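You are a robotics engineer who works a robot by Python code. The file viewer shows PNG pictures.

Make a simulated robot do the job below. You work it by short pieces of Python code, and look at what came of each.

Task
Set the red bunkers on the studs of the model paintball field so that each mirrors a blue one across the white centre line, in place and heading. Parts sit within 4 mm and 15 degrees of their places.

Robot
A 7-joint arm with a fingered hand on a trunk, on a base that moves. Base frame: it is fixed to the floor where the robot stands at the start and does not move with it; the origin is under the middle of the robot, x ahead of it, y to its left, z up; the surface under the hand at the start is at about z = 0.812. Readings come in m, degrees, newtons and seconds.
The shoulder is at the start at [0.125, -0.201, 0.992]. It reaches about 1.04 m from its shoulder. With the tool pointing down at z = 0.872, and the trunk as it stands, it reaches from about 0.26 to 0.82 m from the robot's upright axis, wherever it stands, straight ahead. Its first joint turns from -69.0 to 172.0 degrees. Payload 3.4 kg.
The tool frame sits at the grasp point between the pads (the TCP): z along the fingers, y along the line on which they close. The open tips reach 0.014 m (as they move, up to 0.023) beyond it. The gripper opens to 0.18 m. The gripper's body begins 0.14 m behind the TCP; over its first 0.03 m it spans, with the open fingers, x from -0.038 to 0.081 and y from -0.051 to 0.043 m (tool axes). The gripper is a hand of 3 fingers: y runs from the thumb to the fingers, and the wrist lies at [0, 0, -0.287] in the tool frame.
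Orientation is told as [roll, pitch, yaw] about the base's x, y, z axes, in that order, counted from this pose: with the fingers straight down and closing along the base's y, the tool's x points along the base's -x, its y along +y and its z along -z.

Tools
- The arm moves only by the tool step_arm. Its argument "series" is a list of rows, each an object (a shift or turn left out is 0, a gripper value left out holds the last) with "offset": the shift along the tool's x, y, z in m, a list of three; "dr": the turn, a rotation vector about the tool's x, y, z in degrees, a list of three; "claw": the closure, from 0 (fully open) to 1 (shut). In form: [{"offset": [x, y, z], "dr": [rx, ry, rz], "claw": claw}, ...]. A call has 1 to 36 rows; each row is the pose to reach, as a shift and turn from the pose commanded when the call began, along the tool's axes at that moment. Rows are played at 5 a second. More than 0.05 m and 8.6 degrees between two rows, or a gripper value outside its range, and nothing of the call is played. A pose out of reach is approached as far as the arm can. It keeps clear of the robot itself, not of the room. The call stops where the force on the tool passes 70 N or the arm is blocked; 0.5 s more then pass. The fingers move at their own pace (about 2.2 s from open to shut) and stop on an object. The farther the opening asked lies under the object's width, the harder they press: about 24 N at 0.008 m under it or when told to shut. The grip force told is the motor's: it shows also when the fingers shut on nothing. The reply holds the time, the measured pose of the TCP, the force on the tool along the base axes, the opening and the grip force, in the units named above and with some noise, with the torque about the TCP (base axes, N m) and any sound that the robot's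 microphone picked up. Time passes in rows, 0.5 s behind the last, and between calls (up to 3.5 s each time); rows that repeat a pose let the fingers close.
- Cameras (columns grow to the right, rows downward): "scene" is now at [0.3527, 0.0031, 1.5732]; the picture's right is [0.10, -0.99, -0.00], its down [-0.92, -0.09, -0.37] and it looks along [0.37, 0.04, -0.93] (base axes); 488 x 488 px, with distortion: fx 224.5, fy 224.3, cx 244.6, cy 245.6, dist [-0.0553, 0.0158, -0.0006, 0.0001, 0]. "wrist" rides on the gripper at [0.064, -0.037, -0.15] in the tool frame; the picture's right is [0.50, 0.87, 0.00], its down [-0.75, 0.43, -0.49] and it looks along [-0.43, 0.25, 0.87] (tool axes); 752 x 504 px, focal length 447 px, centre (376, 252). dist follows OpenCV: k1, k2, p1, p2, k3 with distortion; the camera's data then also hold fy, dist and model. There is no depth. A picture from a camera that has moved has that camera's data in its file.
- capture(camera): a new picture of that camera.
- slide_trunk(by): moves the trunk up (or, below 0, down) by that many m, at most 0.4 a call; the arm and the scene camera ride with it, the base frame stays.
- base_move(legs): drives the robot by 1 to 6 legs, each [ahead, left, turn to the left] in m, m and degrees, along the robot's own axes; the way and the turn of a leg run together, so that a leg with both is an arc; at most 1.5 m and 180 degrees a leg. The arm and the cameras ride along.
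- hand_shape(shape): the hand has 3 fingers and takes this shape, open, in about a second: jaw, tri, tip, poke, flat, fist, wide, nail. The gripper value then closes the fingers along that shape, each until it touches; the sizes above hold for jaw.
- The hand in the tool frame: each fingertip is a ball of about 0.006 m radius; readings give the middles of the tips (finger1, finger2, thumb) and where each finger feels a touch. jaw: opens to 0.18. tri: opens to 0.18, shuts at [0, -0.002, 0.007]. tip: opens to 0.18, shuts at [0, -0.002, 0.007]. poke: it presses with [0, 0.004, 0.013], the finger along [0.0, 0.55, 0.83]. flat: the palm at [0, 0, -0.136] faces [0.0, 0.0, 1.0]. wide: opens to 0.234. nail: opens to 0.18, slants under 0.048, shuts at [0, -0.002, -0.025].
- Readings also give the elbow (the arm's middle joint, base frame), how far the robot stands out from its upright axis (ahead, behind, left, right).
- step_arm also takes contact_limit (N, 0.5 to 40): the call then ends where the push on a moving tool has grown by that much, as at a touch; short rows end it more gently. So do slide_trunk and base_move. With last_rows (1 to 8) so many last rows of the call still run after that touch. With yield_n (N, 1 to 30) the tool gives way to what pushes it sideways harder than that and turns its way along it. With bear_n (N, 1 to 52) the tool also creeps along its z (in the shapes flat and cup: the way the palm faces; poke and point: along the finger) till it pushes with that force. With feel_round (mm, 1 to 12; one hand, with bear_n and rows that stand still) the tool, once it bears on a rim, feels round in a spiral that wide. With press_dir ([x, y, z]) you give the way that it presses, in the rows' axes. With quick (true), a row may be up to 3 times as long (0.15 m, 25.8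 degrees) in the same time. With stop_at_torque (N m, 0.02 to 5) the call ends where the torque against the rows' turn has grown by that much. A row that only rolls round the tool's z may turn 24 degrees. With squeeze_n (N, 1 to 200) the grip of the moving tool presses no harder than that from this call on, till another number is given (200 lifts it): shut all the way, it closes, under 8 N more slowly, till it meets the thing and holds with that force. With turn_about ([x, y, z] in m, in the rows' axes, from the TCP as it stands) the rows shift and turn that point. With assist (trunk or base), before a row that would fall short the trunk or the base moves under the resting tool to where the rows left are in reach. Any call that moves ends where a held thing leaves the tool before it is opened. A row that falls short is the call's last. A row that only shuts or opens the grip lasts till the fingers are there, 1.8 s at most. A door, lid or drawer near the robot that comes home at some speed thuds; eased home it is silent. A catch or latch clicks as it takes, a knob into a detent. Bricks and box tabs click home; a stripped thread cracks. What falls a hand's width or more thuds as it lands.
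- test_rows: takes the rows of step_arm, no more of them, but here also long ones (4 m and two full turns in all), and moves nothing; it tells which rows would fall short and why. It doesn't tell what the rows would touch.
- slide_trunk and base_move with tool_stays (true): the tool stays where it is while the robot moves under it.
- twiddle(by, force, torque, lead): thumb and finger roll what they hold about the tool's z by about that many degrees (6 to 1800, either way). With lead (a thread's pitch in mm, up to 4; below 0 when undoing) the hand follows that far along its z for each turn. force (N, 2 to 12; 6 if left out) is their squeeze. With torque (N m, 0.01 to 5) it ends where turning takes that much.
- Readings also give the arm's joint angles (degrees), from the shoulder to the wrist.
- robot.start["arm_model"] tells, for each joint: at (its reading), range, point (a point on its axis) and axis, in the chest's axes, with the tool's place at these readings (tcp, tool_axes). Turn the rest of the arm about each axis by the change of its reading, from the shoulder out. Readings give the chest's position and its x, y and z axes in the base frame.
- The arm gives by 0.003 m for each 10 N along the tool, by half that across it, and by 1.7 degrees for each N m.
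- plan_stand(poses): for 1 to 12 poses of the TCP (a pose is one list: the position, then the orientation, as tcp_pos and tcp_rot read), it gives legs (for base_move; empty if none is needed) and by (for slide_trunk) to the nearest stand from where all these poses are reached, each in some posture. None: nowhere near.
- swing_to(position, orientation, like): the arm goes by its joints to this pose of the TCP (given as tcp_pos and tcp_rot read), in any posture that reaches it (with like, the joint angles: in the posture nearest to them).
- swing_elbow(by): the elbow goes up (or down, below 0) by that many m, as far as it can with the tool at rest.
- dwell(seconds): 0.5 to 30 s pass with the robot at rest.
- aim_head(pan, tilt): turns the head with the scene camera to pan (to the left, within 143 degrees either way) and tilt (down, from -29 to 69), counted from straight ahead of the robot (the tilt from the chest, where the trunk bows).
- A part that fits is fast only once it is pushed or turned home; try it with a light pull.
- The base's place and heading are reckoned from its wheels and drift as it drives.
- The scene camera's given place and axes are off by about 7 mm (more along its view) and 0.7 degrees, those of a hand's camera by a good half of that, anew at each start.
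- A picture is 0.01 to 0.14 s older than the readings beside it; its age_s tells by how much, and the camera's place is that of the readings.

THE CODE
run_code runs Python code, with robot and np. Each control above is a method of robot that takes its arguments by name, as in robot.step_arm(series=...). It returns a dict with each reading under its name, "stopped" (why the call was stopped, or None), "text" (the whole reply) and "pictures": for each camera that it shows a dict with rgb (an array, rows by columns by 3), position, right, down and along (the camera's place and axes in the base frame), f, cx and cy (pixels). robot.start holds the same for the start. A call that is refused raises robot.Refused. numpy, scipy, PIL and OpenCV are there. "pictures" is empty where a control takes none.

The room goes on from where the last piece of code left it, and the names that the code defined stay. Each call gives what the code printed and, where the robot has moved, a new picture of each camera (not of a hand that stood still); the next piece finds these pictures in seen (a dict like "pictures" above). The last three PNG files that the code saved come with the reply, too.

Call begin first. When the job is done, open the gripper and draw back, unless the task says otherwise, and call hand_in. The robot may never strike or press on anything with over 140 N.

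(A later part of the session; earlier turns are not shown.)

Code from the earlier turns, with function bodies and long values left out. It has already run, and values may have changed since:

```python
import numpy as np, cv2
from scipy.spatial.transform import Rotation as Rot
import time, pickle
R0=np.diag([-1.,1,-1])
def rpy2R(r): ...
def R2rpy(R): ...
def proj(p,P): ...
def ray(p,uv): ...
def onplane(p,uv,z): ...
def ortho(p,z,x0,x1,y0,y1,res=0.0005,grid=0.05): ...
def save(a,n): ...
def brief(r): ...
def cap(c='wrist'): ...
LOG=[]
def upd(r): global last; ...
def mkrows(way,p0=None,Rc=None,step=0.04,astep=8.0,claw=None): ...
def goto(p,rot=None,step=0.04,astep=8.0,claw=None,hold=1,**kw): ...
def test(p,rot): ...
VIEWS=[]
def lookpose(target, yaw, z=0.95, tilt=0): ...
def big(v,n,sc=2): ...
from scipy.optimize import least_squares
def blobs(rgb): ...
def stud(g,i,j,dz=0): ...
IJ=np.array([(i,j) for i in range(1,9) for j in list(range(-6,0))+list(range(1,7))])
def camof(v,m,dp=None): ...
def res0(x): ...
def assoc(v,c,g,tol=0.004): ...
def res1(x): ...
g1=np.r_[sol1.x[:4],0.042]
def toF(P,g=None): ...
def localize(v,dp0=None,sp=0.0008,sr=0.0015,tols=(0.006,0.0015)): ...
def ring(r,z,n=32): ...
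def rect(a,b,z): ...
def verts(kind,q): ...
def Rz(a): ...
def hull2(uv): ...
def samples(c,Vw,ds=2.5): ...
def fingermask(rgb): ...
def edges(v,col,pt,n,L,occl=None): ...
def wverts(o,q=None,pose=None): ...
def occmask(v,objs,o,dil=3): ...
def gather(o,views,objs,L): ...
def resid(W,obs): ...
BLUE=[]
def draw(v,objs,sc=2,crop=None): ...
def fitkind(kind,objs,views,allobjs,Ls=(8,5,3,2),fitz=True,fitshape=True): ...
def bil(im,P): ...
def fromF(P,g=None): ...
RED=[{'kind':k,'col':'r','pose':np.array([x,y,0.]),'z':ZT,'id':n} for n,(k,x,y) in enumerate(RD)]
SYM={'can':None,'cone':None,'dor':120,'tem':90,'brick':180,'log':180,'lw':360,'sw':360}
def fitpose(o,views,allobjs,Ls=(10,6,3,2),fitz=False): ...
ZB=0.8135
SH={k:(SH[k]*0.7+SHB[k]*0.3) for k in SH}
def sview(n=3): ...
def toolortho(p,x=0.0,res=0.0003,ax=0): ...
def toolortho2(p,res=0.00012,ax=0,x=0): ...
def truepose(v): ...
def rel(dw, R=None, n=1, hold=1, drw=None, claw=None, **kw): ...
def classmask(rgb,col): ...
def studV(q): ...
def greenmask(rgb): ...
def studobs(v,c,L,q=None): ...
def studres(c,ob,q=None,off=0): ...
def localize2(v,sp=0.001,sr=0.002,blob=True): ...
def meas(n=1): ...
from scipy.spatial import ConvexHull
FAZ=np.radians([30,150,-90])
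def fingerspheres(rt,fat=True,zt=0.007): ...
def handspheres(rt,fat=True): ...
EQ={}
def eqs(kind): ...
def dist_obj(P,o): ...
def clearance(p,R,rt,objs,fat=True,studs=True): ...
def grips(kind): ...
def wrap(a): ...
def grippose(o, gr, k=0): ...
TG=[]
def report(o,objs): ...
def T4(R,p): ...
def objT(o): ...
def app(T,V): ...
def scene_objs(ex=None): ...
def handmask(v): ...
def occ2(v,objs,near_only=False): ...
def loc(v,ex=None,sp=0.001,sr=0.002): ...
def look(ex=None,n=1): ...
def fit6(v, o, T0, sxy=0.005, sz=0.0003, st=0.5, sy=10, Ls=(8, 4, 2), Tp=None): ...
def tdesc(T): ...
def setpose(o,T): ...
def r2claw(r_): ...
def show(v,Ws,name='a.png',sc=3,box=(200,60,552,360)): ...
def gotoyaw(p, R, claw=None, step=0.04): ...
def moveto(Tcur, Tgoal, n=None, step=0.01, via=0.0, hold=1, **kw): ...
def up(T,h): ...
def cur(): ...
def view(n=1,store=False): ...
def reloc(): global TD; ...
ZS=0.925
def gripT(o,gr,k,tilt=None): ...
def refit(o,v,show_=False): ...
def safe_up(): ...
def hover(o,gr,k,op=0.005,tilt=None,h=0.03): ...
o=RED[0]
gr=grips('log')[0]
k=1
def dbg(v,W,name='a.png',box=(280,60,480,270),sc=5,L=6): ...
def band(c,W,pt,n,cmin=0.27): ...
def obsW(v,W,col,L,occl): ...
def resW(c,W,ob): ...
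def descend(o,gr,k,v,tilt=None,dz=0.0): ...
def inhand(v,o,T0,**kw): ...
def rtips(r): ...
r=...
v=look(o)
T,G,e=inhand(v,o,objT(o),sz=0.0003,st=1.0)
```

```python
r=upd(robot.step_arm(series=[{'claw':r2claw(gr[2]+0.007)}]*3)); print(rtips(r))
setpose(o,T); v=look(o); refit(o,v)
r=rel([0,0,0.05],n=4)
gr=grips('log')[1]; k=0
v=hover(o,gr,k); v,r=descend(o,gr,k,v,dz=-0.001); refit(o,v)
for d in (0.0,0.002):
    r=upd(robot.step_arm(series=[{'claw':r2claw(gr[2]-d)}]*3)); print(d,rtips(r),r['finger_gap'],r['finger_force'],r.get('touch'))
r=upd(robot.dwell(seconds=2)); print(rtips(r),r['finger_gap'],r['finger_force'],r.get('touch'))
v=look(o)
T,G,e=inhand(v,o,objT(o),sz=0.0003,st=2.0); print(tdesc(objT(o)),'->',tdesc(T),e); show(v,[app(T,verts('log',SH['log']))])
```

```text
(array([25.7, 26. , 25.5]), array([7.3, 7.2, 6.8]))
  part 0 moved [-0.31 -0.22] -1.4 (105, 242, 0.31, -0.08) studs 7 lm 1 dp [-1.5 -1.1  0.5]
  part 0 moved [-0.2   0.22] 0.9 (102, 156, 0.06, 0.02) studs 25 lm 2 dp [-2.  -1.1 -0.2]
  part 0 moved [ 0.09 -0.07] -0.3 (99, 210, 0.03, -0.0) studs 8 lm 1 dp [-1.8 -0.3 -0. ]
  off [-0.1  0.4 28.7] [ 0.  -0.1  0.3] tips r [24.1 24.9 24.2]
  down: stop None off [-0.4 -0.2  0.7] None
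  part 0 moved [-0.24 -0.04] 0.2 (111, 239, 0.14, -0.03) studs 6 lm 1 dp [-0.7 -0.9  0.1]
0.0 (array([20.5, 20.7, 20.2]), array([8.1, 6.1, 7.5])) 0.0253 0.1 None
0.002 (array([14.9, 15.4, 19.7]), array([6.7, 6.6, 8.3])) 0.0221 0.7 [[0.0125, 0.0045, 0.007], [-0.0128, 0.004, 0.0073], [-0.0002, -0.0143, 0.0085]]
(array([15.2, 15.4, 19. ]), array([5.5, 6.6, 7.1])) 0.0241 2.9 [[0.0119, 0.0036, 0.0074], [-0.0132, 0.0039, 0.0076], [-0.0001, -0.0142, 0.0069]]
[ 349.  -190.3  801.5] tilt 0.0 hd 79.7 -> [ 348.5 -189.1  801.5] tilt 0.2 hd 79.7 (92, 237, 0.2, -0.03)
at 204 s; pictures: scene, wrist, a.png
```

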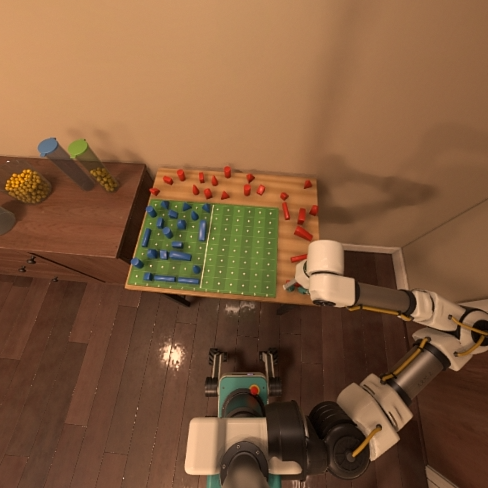

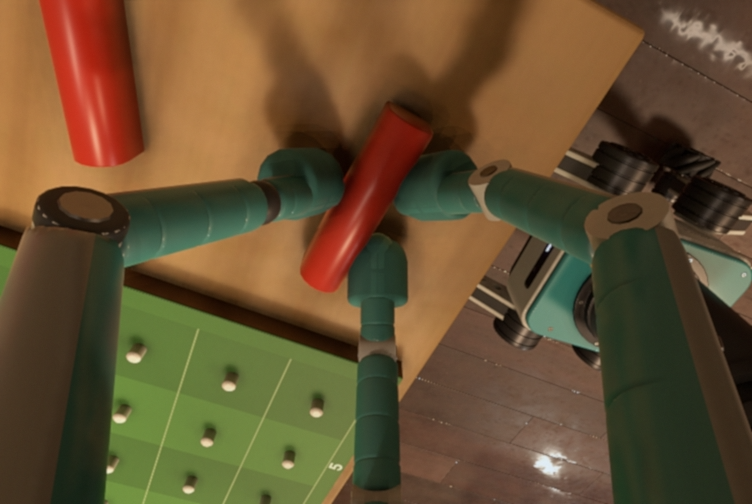

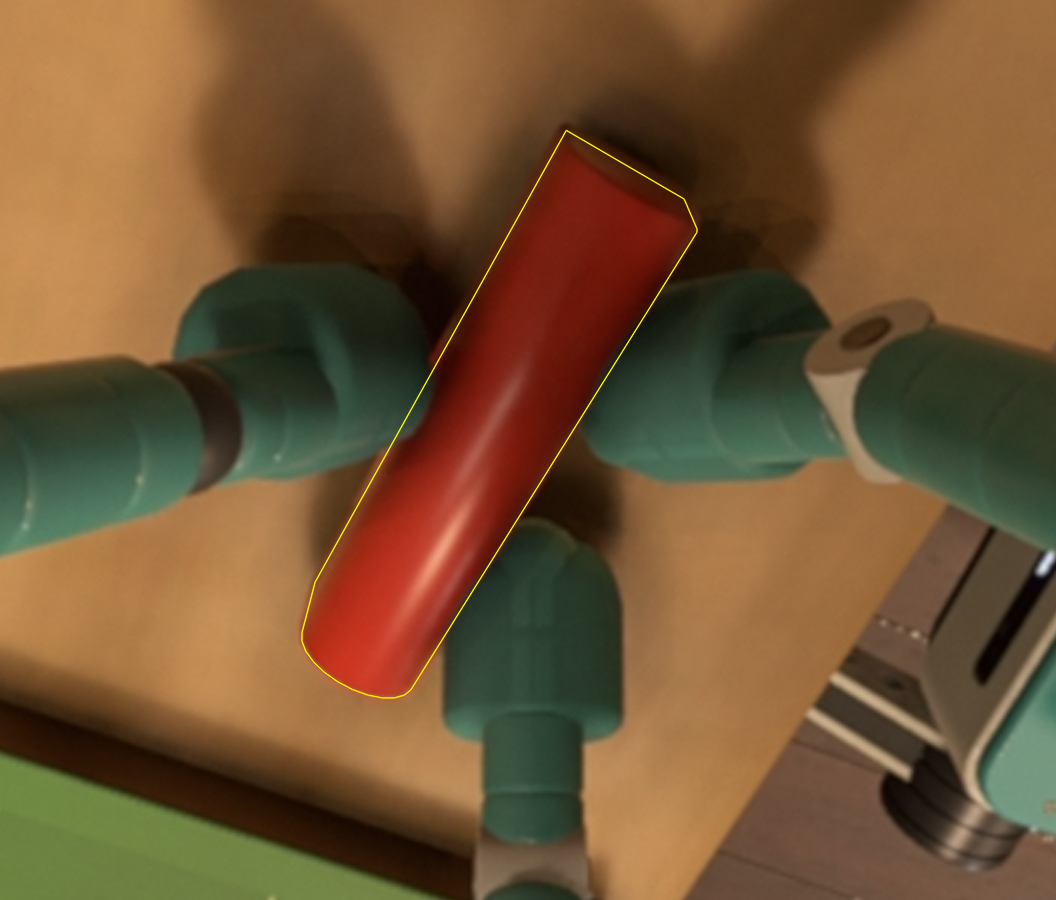

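```python
vg=v
for w_ in VIEWS:
    if 'tips' not in w_ or np.ndim(w_['tips'])!=2: w_['tips']=np.array([[0.107,0.062,-0.01],[-0.107,0.062,-0.01],[0,-0.124,-0.01]])
    localize2(w_)
RED0=pickle.load(open('model.pkl','rb'))[0]
def fitkind2(kind,objs,views,allobjs,Ls=(3,2)):
    os_=[o for o in objs if o['kind']==kind]
    for L in Ls:
        OB=[]
        for o in os_:
            ob=[(w_['cam'],obsW(w_,wverts(o),o['col'],L,occmask(w_,allobjs,o))) for w_ in views if ((wverts(o)-w_['cam']['position'])@w_['cam']['along']).min()>0.05 and np.abs(proj(w_['cam'],wverts(o)[0])-[376,252]).max()<420]
            OB.append([a for a in ob if a[1] is not None])
        q0=SH[kind].copy(); nq=len(q0); P0=np.array([o['pose'] for o in os_])
        def f(x):
            q=q0+x[:nq]; r=[x[:nq]*0.1]
            for n_,(o,ob) in enumerate(zip(os_,OB)):
                d=x[nq+3*n_:nq+3+3*n_]; W=wverts(o,q,P0[n_]+d*[0.001,0.001,0.02*(SYM[kind] is not None)])
                r+=[resW(c,W,e) for c,e in ob]+[d*0.02]
            return np.concatenate(r)
        so=least_squares(f,np.zeros(nq+3*len(os_)),loss='soft_l1',f_scale=0.4); x=so.x; SH[kind]=q0+x[:nq]
        for n_,o in enumerate(os_): o['pose']=P0[n_]+x[nq+3*n_:nq+3+3*n_]*[0.001,0.001,0.02*(SYM[kind] is not None)]
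    return np.median(np.abs(so.fun)),np.std(so.fun)
SH1={k_:q.copy() for k_,q in SH.items()}; SHB={};SHR={}
for k_ in SH:
    e1=fitkind2(k_,BLUE,VIEWS,BLUE); SHB[k_]=SH[k_].copy(); e2=fitkind2(k_,RED0,VIEWS,RED0+BLUE); SHR[k_]=SH[k_].copy()
    print(k_,'old',SH1[k_].round(1),'blue',SHB[k_].round(1),'red',SHR[k_].round(1),np.round(e1,2),np.round(e2,2))
for b in BLUE: print(b['kind'],b['ij'],((toF(np.r_[b['pose'][:2],0])-toF(stud(g1,*b['ij'])))[:2]*1000).round(2),round(np.degrees(b['pose'][2]-g1[3]),1),end=' | ')
```

```text
can old [13.6 45.5] blue [13.8 45.3] red [13.5 45. ] [0.23 0.49] [0.26 0.47]
cone old [13.3 12.1  3.3 50.8] blue [13.6 13.3  3.1 51.3] red [13.4 12.   3.2 50.4] [0.12 0.35] [0.17 0.36]
dor old [20.9 10.4 18.1 12.2  2.7 39.2  0. ] blue [21.1 10.6 18.2 12.6  2.5 39.7 -0. ] red [21.  10.6 18.3 11.7  2.5 39.1  0.1] [0.25 0.5 ] [0.21 0.43]
tem old [13.  30.2  5.  45.5] blue [13.2 30.5  3.7 47.5] red [13.1 29.6  4.9 45.2] [0.22 0.47] [0.22 0.43]
brick old [17.4  8.5 27.6] blue [17.6  8.6 27.9] red [17.4  8.5 26.8] [0.24 0.52] [0.3 0.5]
log old [35.5  8.3 13.4 20.9] blue [35.4  8.4 13.  21.5] red [35.5  8.5 10.7 21.1] [0.23 0.58] [0.23 0.46]
lw old [34.6 10.7 12.7 37.8 15.1] blue [34.6 10.6 13.5 38.1 15.2] red [34.6 10.8 12.1 37.2 15.2] [0.23 0.57] [0.32 0.51]
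sw old [13.5 11.5 12.  29.7  6.2] blue [13.7 11.7 11.9 29.9  5.6] red [13.5 11.2 11.9 29.5  6.4] [0.21 0.46] [0.31 0.62]
log (1, 1.5) [ 0.03 -0.13] 90.0 | log (1, 3.5) [ 0.17 -0.31] 90.1 | sw (1, 5) [ 0.48 -0.36] -90.3 | cone (2, 1) [ 0.12 -0.2 ] -23.0 | can (2, 6) [ 0.2  -0.46] -7.4 | lw (3, 2.5) [ 0.18 -0.17] 90.1 | sw (3, 4) [ 0.13 -0.16] -0.1 | tem (3, 5) [ 0.15 -0.28] -0.1 | brick (4, 3) [ 0.21 -0.24] 90.5 | log (4.5, 6) [ 0.16 -0.38] -0.2 | lw (5.5, 1) [ 0.24 -0.18] 0.2 | can (5, 4) [0.14 0.01] -2.3 | tem (6, 3) [ 0.1  -0.04] 0.4 | brick (6, 5) [ 0.11 -0.15] 0.4 | cone (7, 2) [ 0.15 -0.1 ] 1.0 | sw (7, 4) [ 0.19 -0.11] 90.2 | can (7, 6) [0.16 0.11] 4.8 | dor (8, 1) [ 0.26 -0.15] 90.3 | dor (8, 3) [ 0.17 -0.07] -89.4 | dor (8, 5) [-0.03 -0.1 ] 90.2 |
at 204 s; pictures: none, as the robot has not moved
```

```python
SH={k_:(SHB[k_]+SHR[k_])/2 for k_ in SH}
SH['tem']=np.array([13.1,30,4.7,45.5]); SH['dor']=np.array([21,10.5,18.2,12.1,2.5,39.3,0]); SH['log']=np.array([35.4,8.45,12.5,21.1]); EQ.clear()
for a,b in zip(RED[1:],RED0[1:]): a['pose']=b['pose'].copy()
for t_ in TG: t_['pose'][:2]+=Rz(g1[3])[:2,:2]@np.array([0.00015,-0.00015])
def gdesc(G):
    # part pose in the tool frame, told as if the tool stood upright
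    return tdesc(T4(R0,[0,0,0])@G)
r=upd(robot.step_arm(series=[{'claw':r2claw(gr[2]-0.0035)}]*4)); print(rtips(r),r['finger_gap'],r['finger_force'],r.get('touch'))
v=look(o); T,G,e=inhand(v,o,T,sz=0.0003,st=1.0,Tp=objT(o)); print(gdesc(G),e,rtips(v['r']),v['r']['finger_force'])
o['held']=True
r=rel([0,0,0.024],n=4); print(r['stopped'])
v=look(o); T,G2,e=inhand(v,o,v['T']@G,sz=0.0005,st=2.0); print(gdesc(G2),e,rtips(v['r']),v['r']['finger_force'])
show(v,[app(T,verts('log',SH['log']))])
```

```text
(array([10.8, 12. , 18.8]), array([5.4, 5. , 7.3])) 0.0217 5.4 [[0.0075, 0.004, 0.0059], [-0.0096, 0.003, 0.0066], [0.0002, -0.0141, 0.0066]]
[  0.3  -5.1 -18.5] tilt 0.8 hd -0.6 (89, 238, 0.28, 0.05) (array([11.7, 12. , 18.8]), array([6.4, 5. , 7.3])) 2.2
None
[ -0.7  -5.  -18.6] tilt 2.1 hd 0.0 (74, 235, 0.22, 0.15) (array([13.5, 14.1, 18.8]), array([6.4, 5.8, 7.3])) 2.4
at 208 s; pictures: scene, wrist, a.png
```

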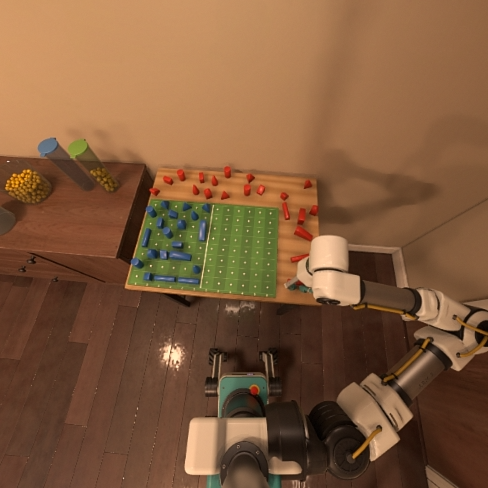

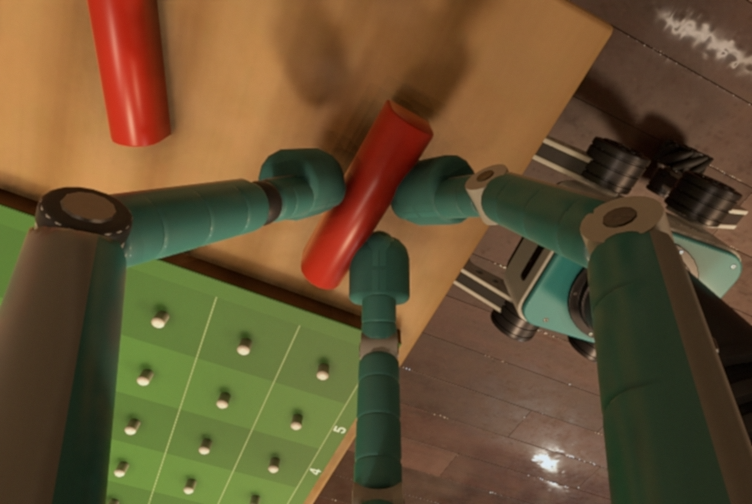

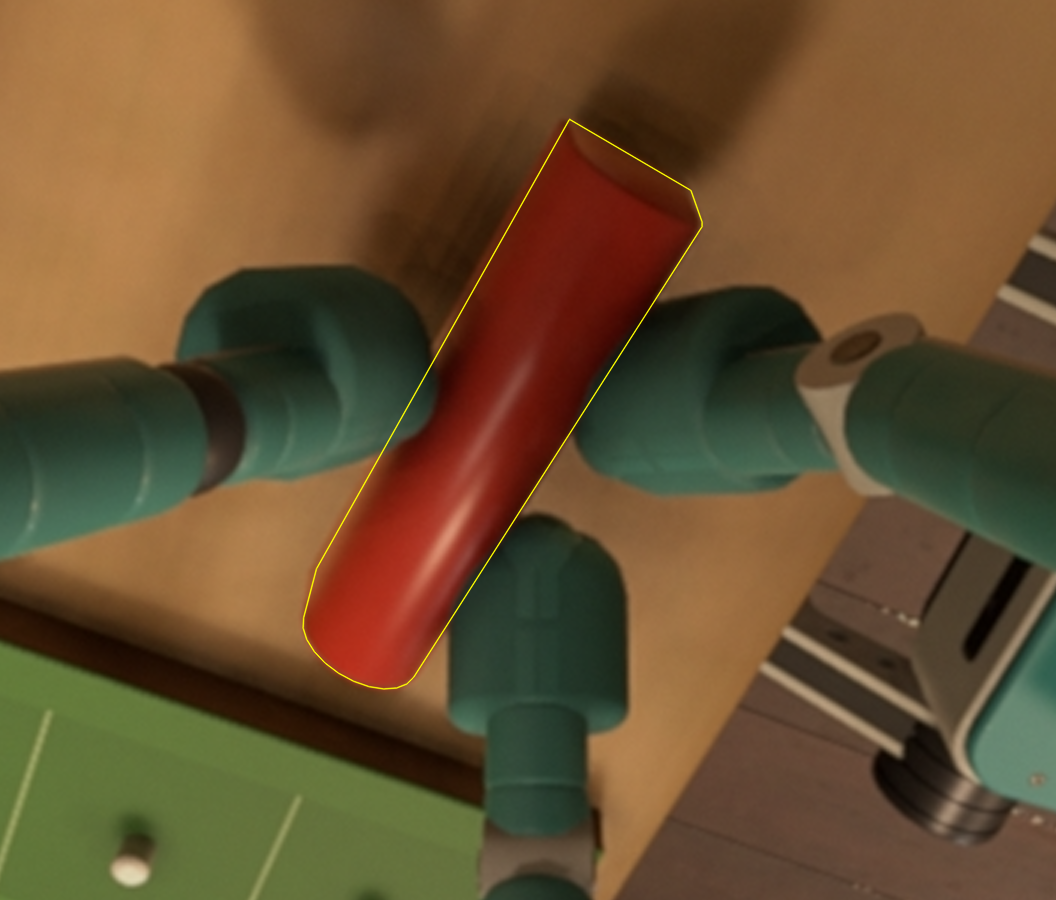

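```python
def goalT(t,G,flip=0,usetilt=0.0,nomtilt=None):
    # tool pose that puts the held part (pose G in the tool) on target t; the part's measured tilt is undone only in part
    Tt=objT(t)@T4(Rz(np.radians(flip)),[0,0,0]); Tf=Tt@np.linalg.inv(G)
    zt=Tf[:3,2]; zw=np.array([0,0,-1.]) if nomtilt is None else nomtilt
    ax=np.cross(zt,zw); an=np.arcsin(min(1,np.linalg.norm(ax)))
    Q=Rot.from_rotvec(ax/(np.linalg.norm(ax)+1e-12)*an*(1-usetilt)).as_matrix()
    return T4(Q@Tf[:3,:3],Tt[:3,3]+Q@(Tf[:3,3]-Tt[:3,3]))
def perr(T,t,flip=0):
    d=T[:3,3]-objT(t)[:3,3]; a=wrap(np.degrees(np.arctan2(T[1,0],T[0,0])-t['pose'][2])-flip)
    return d*1000,a
def carry(o,t,G,flip,usetilt=0.0,h=0.03,nomtilt=None):
    safe_up(); Tg=goalT(t,G,flip,usetilt,nomtilt)
    r=gotoyaw([Tg[0,3],Tg[1,3],ZS+0.005],Tg[:3,:3],step=0.025); assert not r['stopped'],r['text']
    v=look(o); T,G2,e=inhand(v,o,v['T']@G,sxy=0.002,sz=0.0003,st=1.5); print('  carried',gdesc(G2),e,rtips(v['r']),v['r']['finger_force'])
    return v,G2,e
def align(o,t,v,G,G0,flip,h=0.0115,usetilt=0.0,tol=0.35,nomtilt=None,maxit=5,st=1.5):
    for it in range(maxit):
        Tg=up(goalT(t,G,flip,usetilt,nomtilt),h); far=np.linalg.norm(Tg[:3,3]-v['T'][:3,3])>0.004
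        r=moveto(v['T'],Tg,step=0.012,via=0 if far else 0.002,**({'contact_limit':4} if far and v['T'][2,3]-Tg[2,3]<0.03 else {})); assert not r['stopped'],r['text']
        v=look(o); T,G,e=inhand(v,o,v['T']@G,sxy=0.002,sz=0.0003,st=st,Tp=v['T']@G0,Ls=(4,2)); d,a=perr(T,t,flip)
        print('  align',d.round(2),round(a,1),'|',gdesc(G),e,'studs',v['ns'],v['r']['finger_force'])
        if np.hypot(d[0],d[1])<tol and (abs(a)<(0.7 if o['kind'] in('log','lw') else 2) or SYM[o['kind']] is None) and abs(d[2]-h*1000)<1.5: break
    return v,G,T
t=TG[1]
for flip in (0,180): print(flip,R2rpy(goalT(t,G2,flip)[:3,:3]))
flip=180; G0=G
v,G,e=carry(o,t,G2,flip)
v,G,T=align(o,t,v,G,G0,flip,h=0.03,maxit=1)
v,G,T=align(o,t,v,G,G0,flip)
show(v,[app(T,verts('log',SH['log']))])
```

```text
0 [ 2.30017715e-11 -5.24918745e-11 -9.49253798e+01]
180 [ 2.30017715e-11 -5.24918745e-11  8.50746202e+01]
  carried [ -0.7  -5.  -18.6] tilt 2.1 hd 0.0 None (array([5.9, 6.9, 8.7]), array([4.3, 3.9, 4.6])) 0.1
Traceback (most recent call last):
  File "code41", line 29, in <module>
    v,G,T=align(o,t,v,G,G0,flip,h=0.03,maxit=1)
          ~~~~~^^^^^^^^^^^^^^^^^^^^^^^^^^^^^^^^
  File "code41", line 20, in align
    r=moveto(v['T'],Tg,step=0.012,via=0 if far else 0.002,**({'contact_limit':4} if far and v['T'][2,3]-Tg[2,3]<0.03 else {})); assert not r['stopped'],r['text']
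                                                                                                                                       ^^^^^^^^^^^^^^^^
AssertionError: time: 214.4
tcp_pos: [0.3419, 0.02, 0.9315]
tcp_rot: [0.4, 0.0, 85.0]
force: [-0.7, 0.0, 0.6]
moment: [0.02, 0.01, 0.01]
finger_gap: 0.0196
finger_force: 0.0
shape: tip
fingertips: [[0.0134, 0.0078, 0.0075], [-0.0138, 0.0084, 0.0065], [0.0003, -0.0165, 0.0073]]
joint angles: [131.1, 24.9, -74.8, 119.1, 119.4, -100.5, -75.2]
elbow: [0.304, -0.3354, 1.1421]
joints allow a turn about the tool's z of: [270.0, -100.0]
trunk travel left (down, up): [-0.114, 0.428]
robot x, y, heading: [-0.1496, 0.0006, 0.1]
stands out: [0.564, 0.26, 0.239, 0.409]
chest position: [-0.0458, -0.0018, 1.0071]
chest axes: [[0.94, 0.0019, -0.3411], [-0.001, 1.0, 0.0027], [0.3411, -0.0022, 0.94]]
head pan, tilt: [-0.1, 68.0]
stopped in row 2: the held thing left the tool; the commanded pose is now the measured one
at 214 s; pictures: scene, wrist
```

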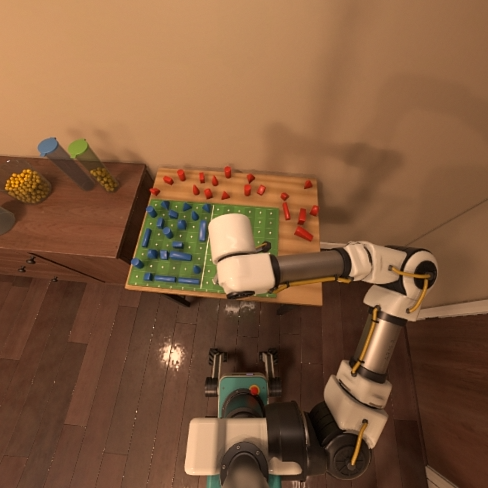

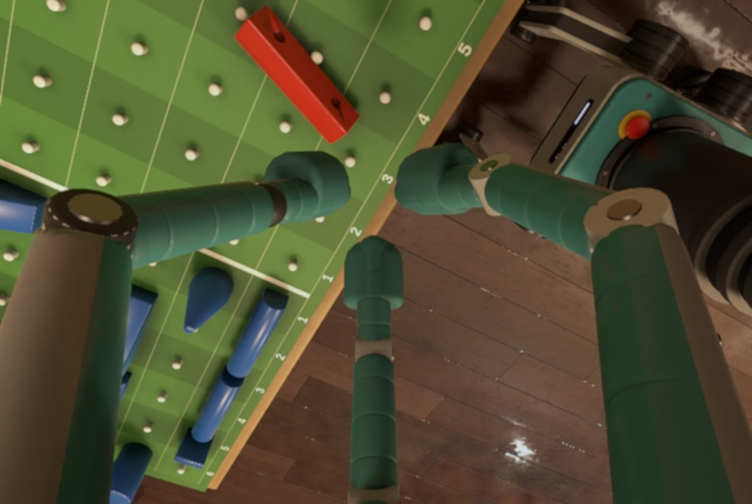

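```python
print([ (l['time'],l.get('finger_force'),l.get('stopped'),l.get('sound')) for l in LOG[-6:]])
v=look(o); c0=onplane(v['cam'],np.array([298.,72.]),ZB+0.01); print(c0)
upd(robot.step_arm(series=[{'claw':0.2}]*2))
LV=[]
for yaw,z in ((85,0.90),(20,0.90),(-50,0.90)):
    p,R=lookpose(c0,yaw,z,0); r=goto(p,R); v=look(o,2); LV.append(v)
save(np.hstack([cv2.resize(w_['rgb'][150:350,276:476],None,fx=3,fy=3,interpolation=cv2.INTER_CUBIC) for w_ in LV]),'a.png')
```

```text
[(207.8, 2.3, None, None), (208.3, 2.4, None, None), (210.0, 2.8, None, None), (212.6, 3.1, None, None), (213.1, 0.1, None, None), (214.4, 0.0, 'stopped in row 2: the held thing left the tool; the commanded pose is now the measured one', None)]
[0.39223615 0.00447724 0.8235    ]
at 225 s; pictures: scene, wrist, a.png
```

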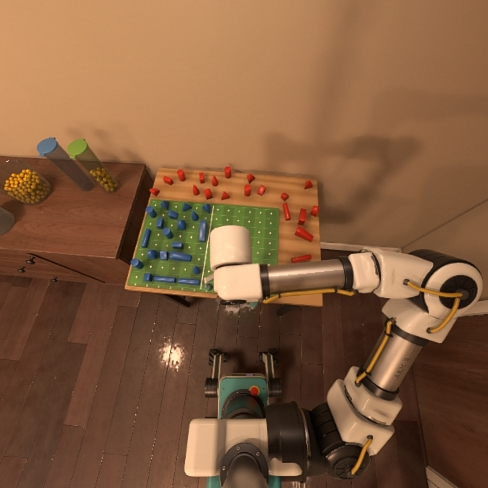

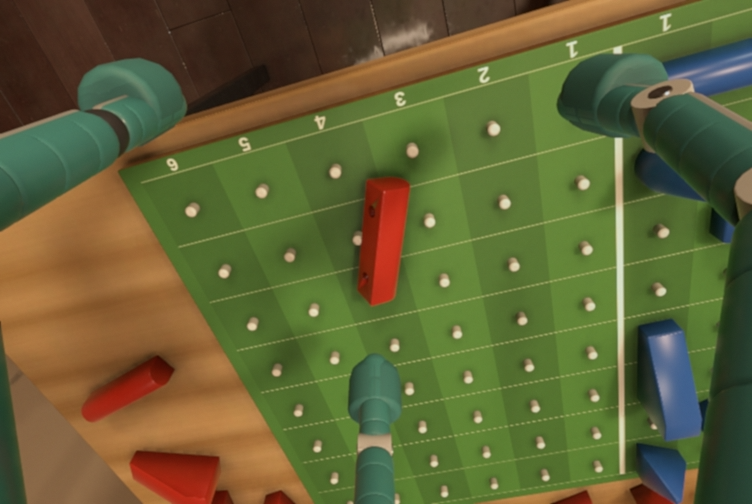

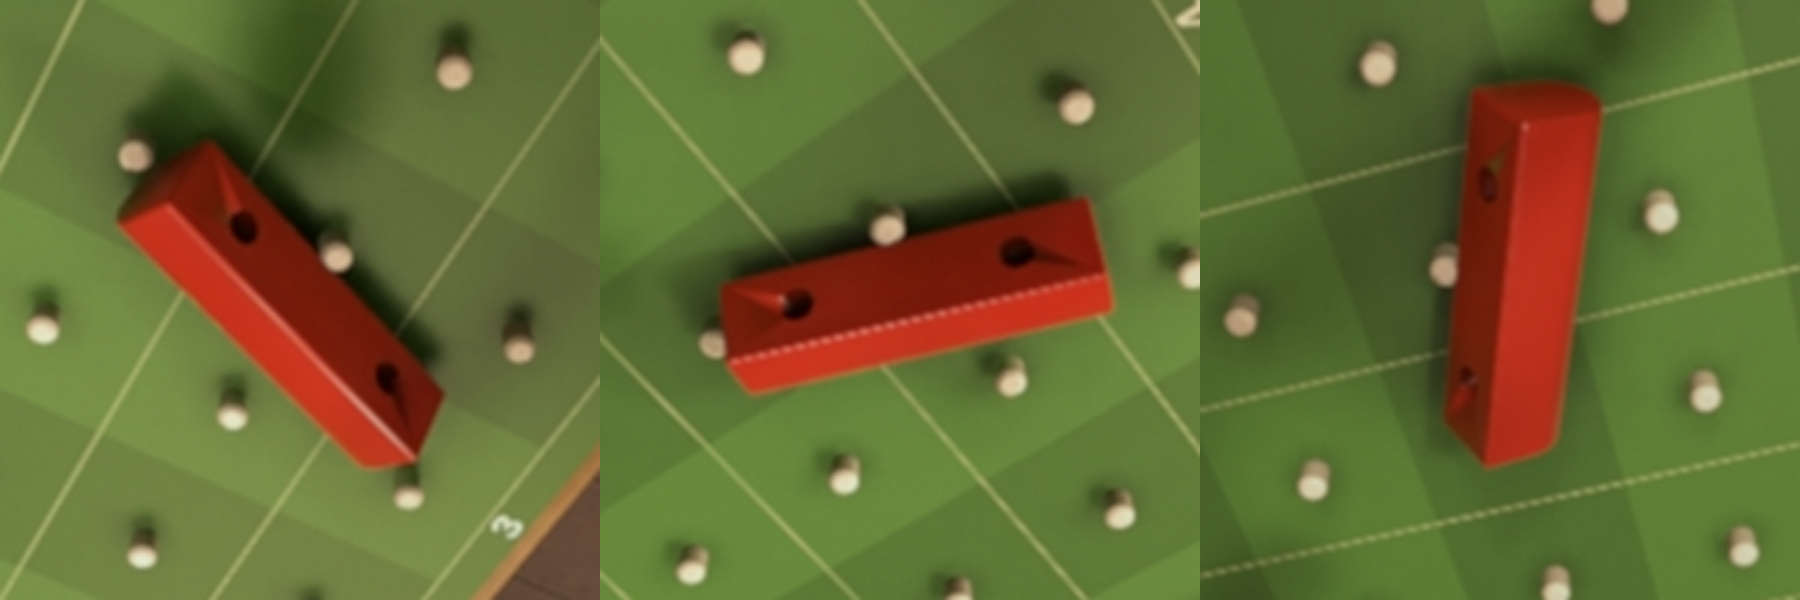

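```python
def fitmulti(views,o,T0,Ls=(10,6,3,2)):
    V=verts(o['kind'],SH[o['kind']]); cz=np.array([0,0,0.01]); T=T0.copy()
    for L in Ls:
        Tp=T.copy()
        def mk(x):
            R=Rot.from_rotvec(x[3:]).as_matrix()@Tp[:3,:3]; return T4(R,Tp[:3,3]+x[:3]+(Tp[:3,:3]-R)@cz)
        OB=[(w_['cam'],obsW(w_,app(Tp,V),'r',L,occ2(w_,[b for b in scene_objs(o) if b['col']=='r'],True))) for w_ in views]; OB=[a for a in OB if a[1] is not None]
        so=least_squares(lambda x: np.concatenate([resW(c,app(mk(x),V),e) for c,e in OB]+[x[:3]*10,x[3:]*0.3]),np.zeros(6),loss='soft_l1',f_scale=0.5,x_scale=0.001); T=mk(so.x)
    return T,(int(np.sum(np.abs(so.fun)<0.8)),round(float(np.median(np.abs(so.fun))),2))
def tri(vs,uvs):
    A=np.zeros((3,3)); b=np.zeros(3)
    for w_,uv in zip(vs,uvs):
        d=ray(w_['cam'],np.array(uv,float)); M=np.eye(3)-np.outer(d,d); A+=M; b+=M@w_['cam']['position']
    return np.linalg.solve(A,b)
f3=lambda x,y,i:((x-600*i)/3+276-0.33,y/3+150-0.33)
h1=tri(LV,[f3(243,227,0),f3(797,303,1),f3(1468,380,2)]); h2=tri(LV,[f3(387,378,0),f3(1017,252,1),f3(1488,185,2)]); print(h1,h2,np.linalg.norm(h1-h2))
ax=(h1-h2)/np.linalg.norm(h1-h2); out=[]
for roll in (-140,-120,-100,100,120,140):
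    y_=np.cross([0,0,1],ax); y_/=np.linalg.norm(y_); R=np.stack([ax,y_,np.cross(ax,y_)],1)@Rot.from_euler('x',roll,degrees=True).as_matrix()
    T,e=fitmulti(LV,o,T4(R,(h1+h2)/2)); out.append((e[0],T)); print(roll,e,(T[:3,3]*1000).round(1),Rot.from_matrix(T[:3,:3]).as_euler('xyz',degrees=True).round(1))
TL=max(out,key=lambda a:a[0])[1]; W=app(TL,verts('log',SH['log'])); print('zmin',W[:,2].min()-ZB,'zmax',W[:,2].max()-ZB)
S=stud(g1,IJ[:,0],IJ[:,1]); Ls_=(S-TL[:3,3]); hx=TL[:3,0]; hy=np.cross([0,0,1],hx)
for ij,l in zip(IJ,Ls_):
    if abs(l@hx)<0.05 and abs(l@hy)<0.04: print(ij,round(l@hx*1000,1),round(l@hy*1000,1))
save(np.hstack([draw(w_,[W],3)[450:1050,828:1428] for w_ in LV]),'a.png')
```

```text
[ 0.40563231 -0.00812219  0.8282555 ] [0.36792573 0.01009912 0.82891157] 0.04188356406360847
-140 (319, 0.12) [3.865e+02 7.000e-01 8.296e+02] [-121.4   -0.5  -26.1]
-120 (318, 0.12) [3.865e+02 7.000e-01 8.296e+02] [-121.4   -0.5  -26.1]
-100 (260, 0.21) [385.5  -1.4 823.1] [-85.7  -0.4 -25.9]
100 (19, 0.03) [ 3.849e+02 -4.000e-01  8.275e+02] [118.8  -3.5 -25.8]
120 (31, 0.37) [382.2  -7.3 825.7] [-165.3   -5.5  -27. ]
140 (23, 0.51) [384.   -4.  830.2] [136.8  -2.8 -26.8]
zmin 0.000762614216530566 zmax 0.023618648146065846
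[ 1 -4] -37.3 -20.7
[ 2 -4] 1.8 -5.6
[ 2 -3] -13.3 33.6
[ 3 -4] 41.0 9.6
at 225 s; pictures: a.png
```

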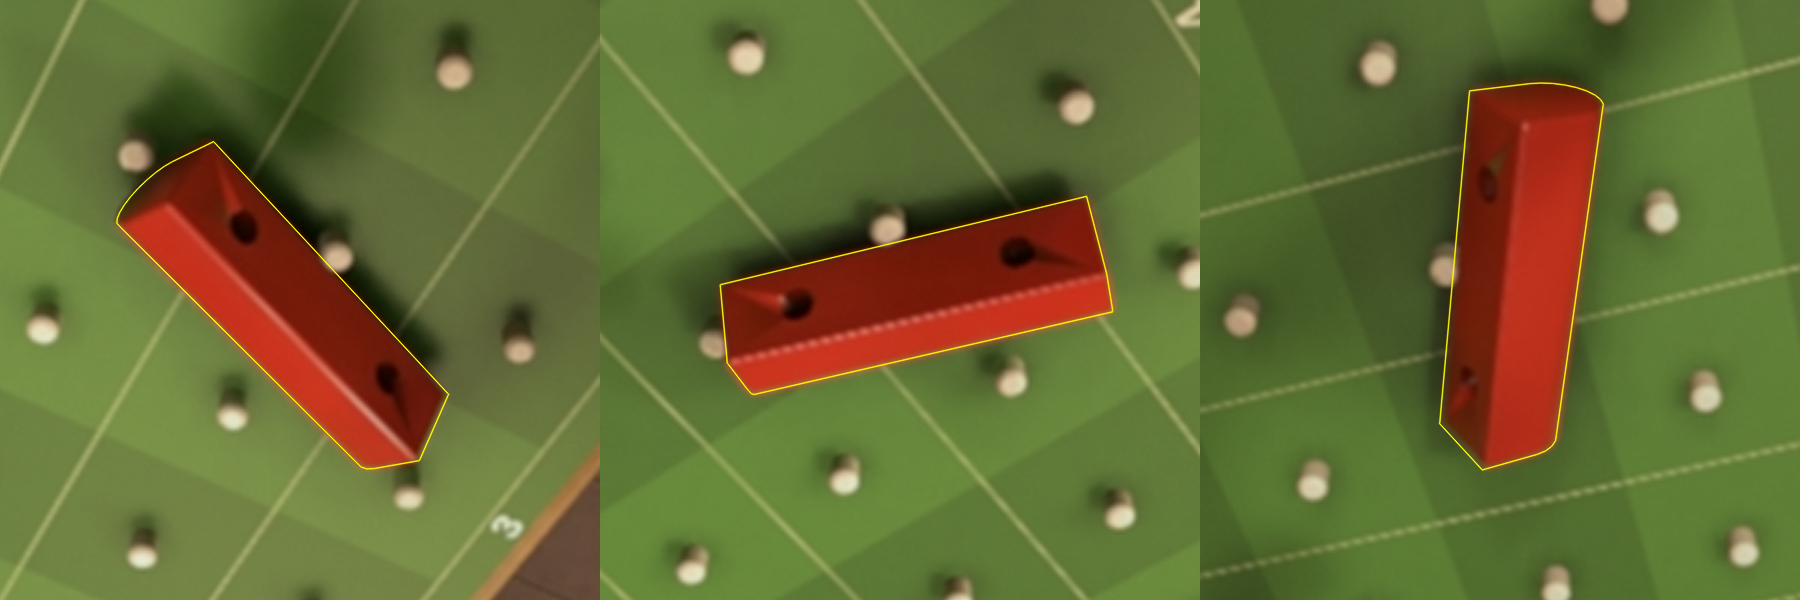

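```python
hx=TL[:3,0].copy(); hx[2]=0; hx/=np.linalg.norm(hx); hy=np.cross([0,0,1],hx)
cen=np.r_[TL[:2,3],ZB]+hx*-0.005+hy*0.0147+np.array([0,0,0.0119])
Rg=Rot.from_rotvec(-hx*np.radians(17.5)).as_matrix()@rpy2R([0,0,np.degrees(np.arctan2(hx[1],hx[0]))])
Tg=T4(Rg,cen-Rg@np.array([0,0,0.007]))
for rt in (0.0255,0.0209):
    P=app(Tg,np.c_[rt*np.cos(FAZ),rt*np.sin(FAZ),[0.007]*3])-np.r_[TL[:2,3],ZB]; print(np.c_[P@hx,P@hy,P[:,2]].round(4)*1000)
r=goto(Tg[:3,3]+[0,0,0.06],Rg,claw=r2claw(0.0255),hold=4); v=look(o)
r=moveto(v['T'],up(Tg,0.028)); v=look(o); print((v['T'][:3,3]-Tg[:3,3])*1000,v['ns'])
r=moveto(v['T'],up(Tg,0.005),step=0.003,contact_limit=3); v=look(o); print(r['stopped'],(v['T'][:3,3]-Tg[:3,3])*1000,v['ns'],r.get('touch'))
r=moveto(v['T'],Tg,step=0.001,contact_limit=2); v=look(o); print(r['stopped'],(v['T'][:3,3]-Tg[:3,3])*1000,v['ns'],r.get('touch'))
P=app(v['T'],v['tips'])-np.r_[TL[:2,3],ZB]; print(np.c_[P@hx,P@hy,P[:,2]].round(4)*1000)
show(v,[app(TL,verts('log',SH['log']))])
```

```text
[[-27.1  26.9   8.1]
 [ 17.1  26.9   8.1]
 [ -5.   -9.6  19.6]]
[[-23.1  24.7   8.8]
 [ 13.1  24.7   8.8]
 [ -5.   -5.2  18.2]]
[-0.27390564  0.1807531  27.98643016] 27
None [ 0.92735429 -1.05501885  5.50968966] 24 None
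None [-0.14287236  1.56573717  0.37621642] 24 None
[[-27.3  29.3   8.2]
 [ 15.9  27.6   8.2]
 [ -6.4  -8.1  19. ]]
at 234 s; pictures: scene, wrist, a.png
```

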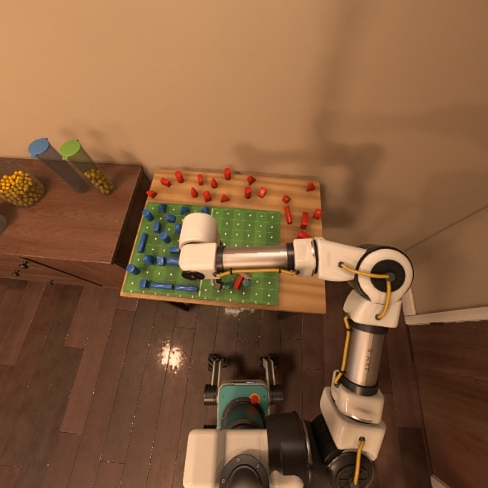

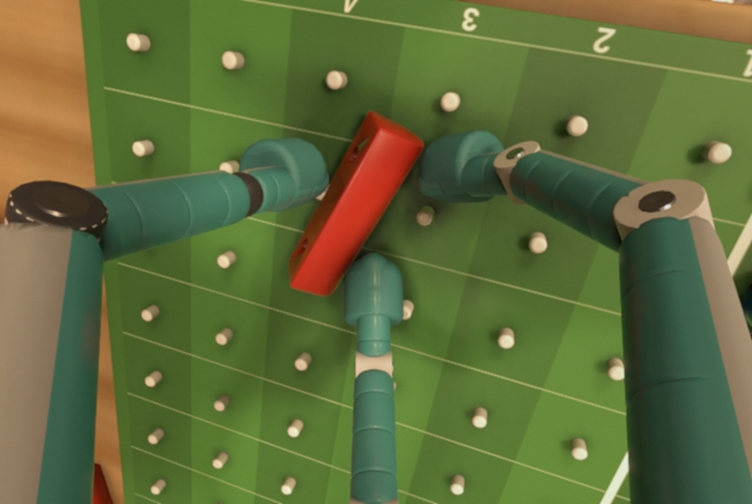

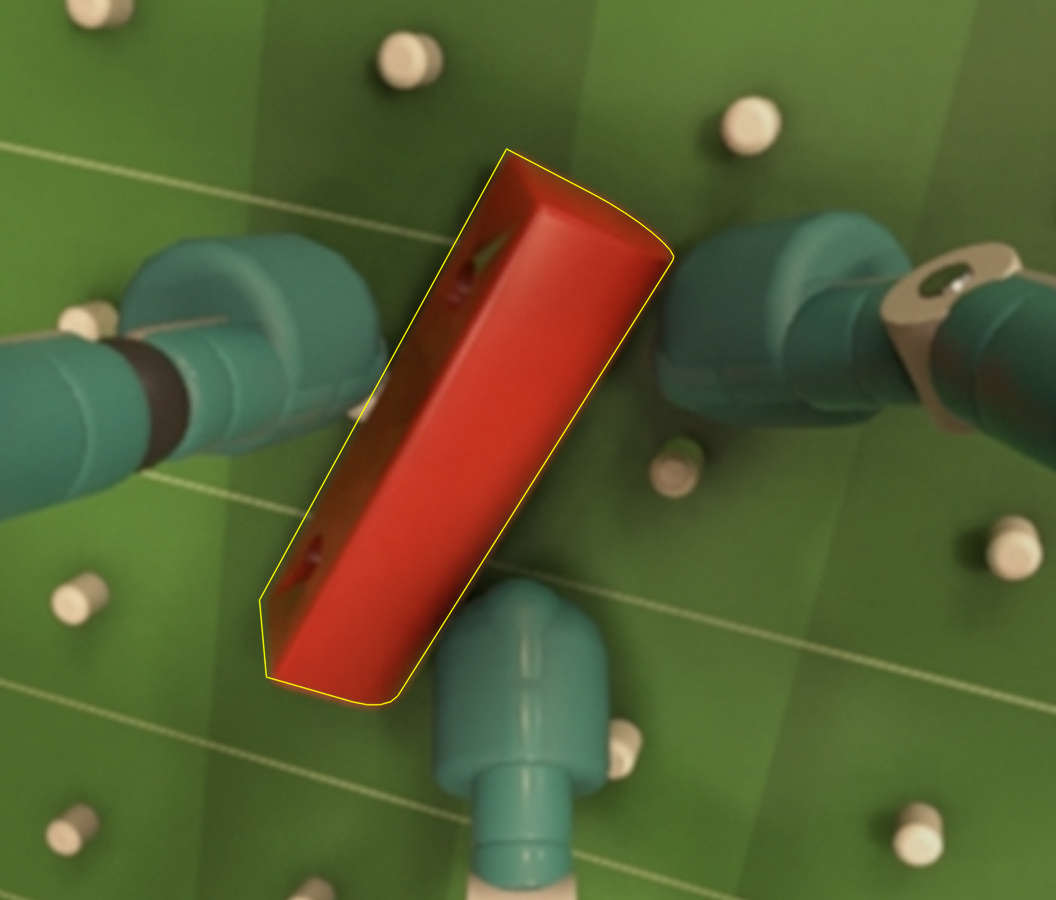

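```python
r=moveto(v['T'],Tg,via=0.001)
r=upd(robot.step_arm(series=[{'claw':1.0}]*5,squeeze_n=7)); print(r['fingertips'],r['finger_force'],r.get('touch'),r['force'])
v=look(o); T,e=fitmulti([v],o,TL,Ls=(1,)); T,e=fit6(v,o,TL,sxy=0.003,sz=0.001,st=10); print(tdesc(T),Rot.from_matrix(T[:3,:3]).as_euler('xyz',degrees=True).round(1),e); G=np.linalg.inv(v['T'])@T
im0=draw(v,[app(T,verts('log',SH['log']))],3)
r=rel([0,0,0.012],n=4); print(r['stopped'])
for i in range(3):
    r=upd(robot.dwell(seconds=1.5)); print(r['fingertips'],r['finger_force'],r.get('touch'))
v=look(o); T,e=fit6(v,o,v['T']@G,sxy=0.003,sz=0.001,st=10); print(tdesc(T),Rot.from_matrix(T[:3,:3]).as_euler('xyz',degrees=True).round(1),e)
im1=draw(v,[app(T,verts('log',SH['log']))],3)
save(np.hstack([a[240:1020,780:1500] for a in (im0,im1)]),'a.png')
```

```text
[[0.0134, 0.008, 0.0067], [-0.006, 0.0071, 0.0089], [0.0003, -0.0239, 0.0086]] 3.5 [None, [-0.0065, 0.0028, 0.0098], [-0.0001, -0.0186, 0.0104]] [1.1, 1.0, 0.7]
[ 3.821e+02 -4.000e-01  8.317e+02] tilt 134.3 hd -16.8 [-134.3   -0.7  -16.8] (51, 255, 0.31, -0.0)
None
[[0.0078, 0.0004, 0.0058], [-0.0013, 0.0005, 0.0065], [-0.0004, -0.0119, 0.0059]] 3.2 [None, None, [0.0001, -0.0086, 0.0087]]
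[[0.0078, 0.0004, 0.0058], [-0.0013, 0.0005, 0.0065], [-0.0004, -0.0119, 0.0059]] 2.9 [None, None, [-0.0006, -0.0079, 0.0082]]
[[0.0078, 0.0004, 0.0058], [-0.0013, 0.0005, 0.0065], [-0.0004, -0.0119, 0.0059]] 2.9 [None, None, [-0.0001, -0.0082, 0.009]]
[382.6  -1.  843.6] tilt 132.6 hd -17.7 [-132.7    2.2  -17.7] (21, 241, 0.11, 0.06)
at 244 s; pictures: scene, wrist, a.png
```

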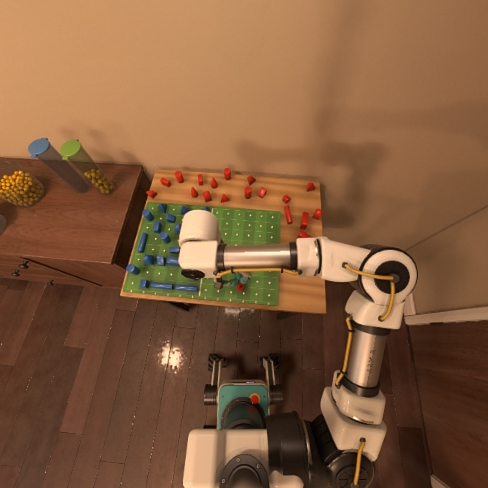

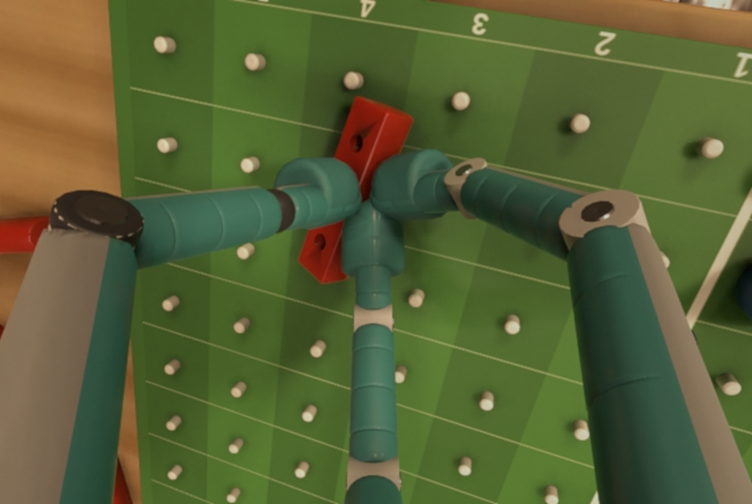

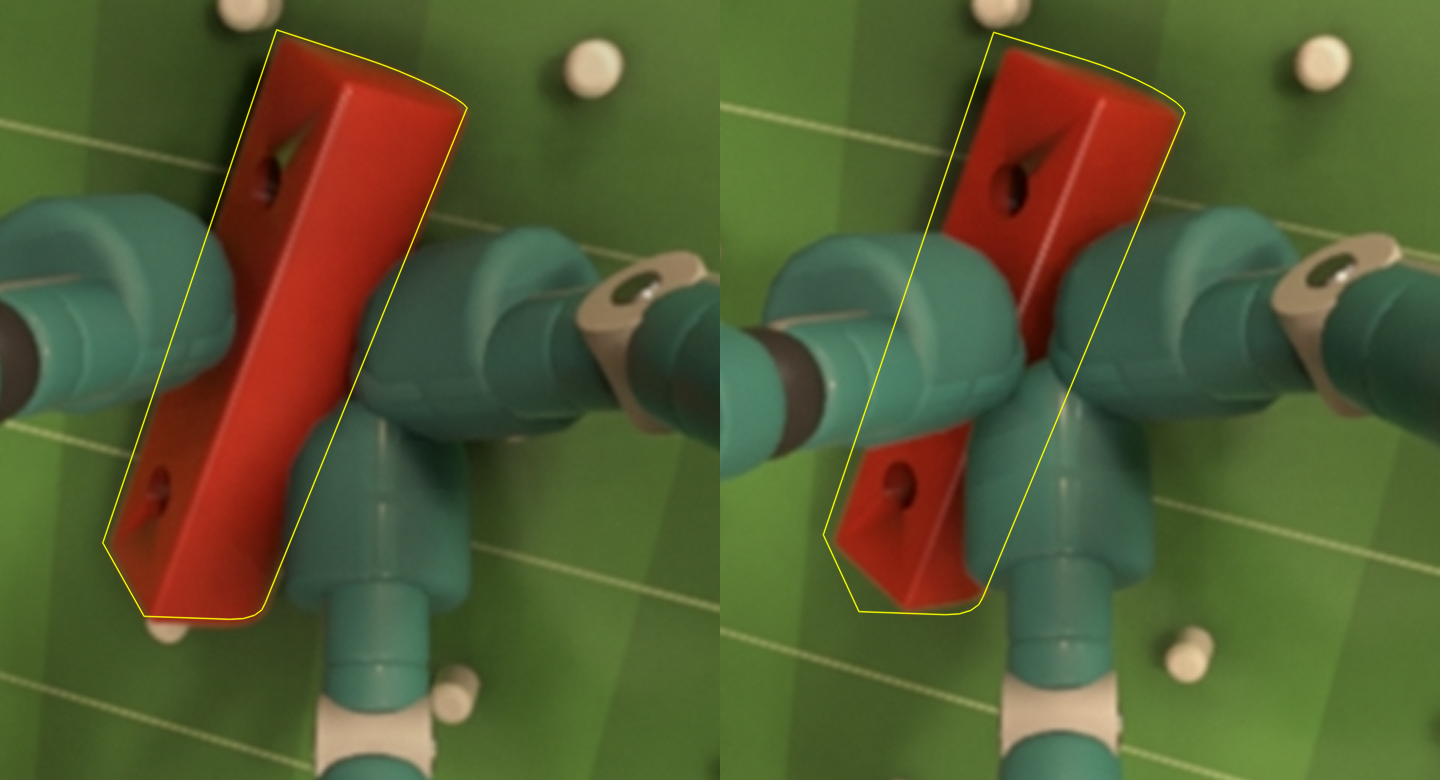

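```python
r=rel([0,0,0.04],n=5); r=upd(robot.step_arm(series=[{'claw':0.3}]*2))
def survey(o,T0,yaws=(-50,20,85),z=0.90,rolls=(0,)):
    LV=[]
    for yaw in yaws:
        p,R=lookpose(T0[:3,3],yaw,z,0); r=goto(p,R); LV.append(look(o,2))
    out=[]
    for a in rolls:
        Tc=T0@T4(np.eye(3),[0,0,0.011])@T4(Rot.from_euler('x',a,degrees=True).as_matrix(),[0,0,0])@T4(np.eye(3),[0,0,-0.011])
        Tn,e=fitmulti(LV,o,Tc,Ls=(14,10,6,3,2)); out.append((e[0],Tn)); print(a,e,(Tn[:3,3]*1000).round(1),Rot.from_matrix(Tn[:3,:3]).as_euler('xyz',degrees=True).round(1))
    Tn=max(out,key=lambda a:a[0])[1]; W=app(Tn,verts(o['kind'],SH[o['kind']])); print('zmin',W[:,2].min(),'zmax',W[:,2].max())
    save(np.hstack([draw(w_,[W],3)[450:1050,828:1428] for w_ in LV]),'a.png')
    return Tn,LV
def studsnear(TL):
    S=stud(g1,IJ[:,0],IJ[:,1]); hx=TL[:3,0].copy(); hx[2]=0; hx/=np.linalg.norm(hx); hy=np.cross([0,0,1],hx)
    for ij,l in zip(IJ,S-TL[:3,3]):
        if abs(l@hx)<0.06 and abs(l@hy)<0.045: print(ij,round(l@hx*1000,1),round(l@hy*1000,1))
TL,LV=survey(o,TL,rolls=(-30,0,30)); studsnear(TL)
```

```text
-30 (341, 0.11) [3.858e+02 3.000e-01 8.325e+02] [-142.     0.4  -19.3]
0 (340, 0.11) [3.858e+02 3.000e-01 8.325e+02] [-142.     0.4  -19.3]
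30 (142, 0.25) [383.8  -4.4 821. ] [-75.5  -0.8 -19.9]
zmin 0.8139134164418189 zmax 0.8379381136690126
[ 1 -4] -38.9 -15.6
[ 1 -3] -49.3 25.1
[ 2 -4] 1.8 -5.1
[ 2 -3] -8.6 35.6
[ 3 -5] 52.9 -35.4
[ 3 -4] 42.5 5.3
at 255 s; pictures: scene, wrist, a.png
```

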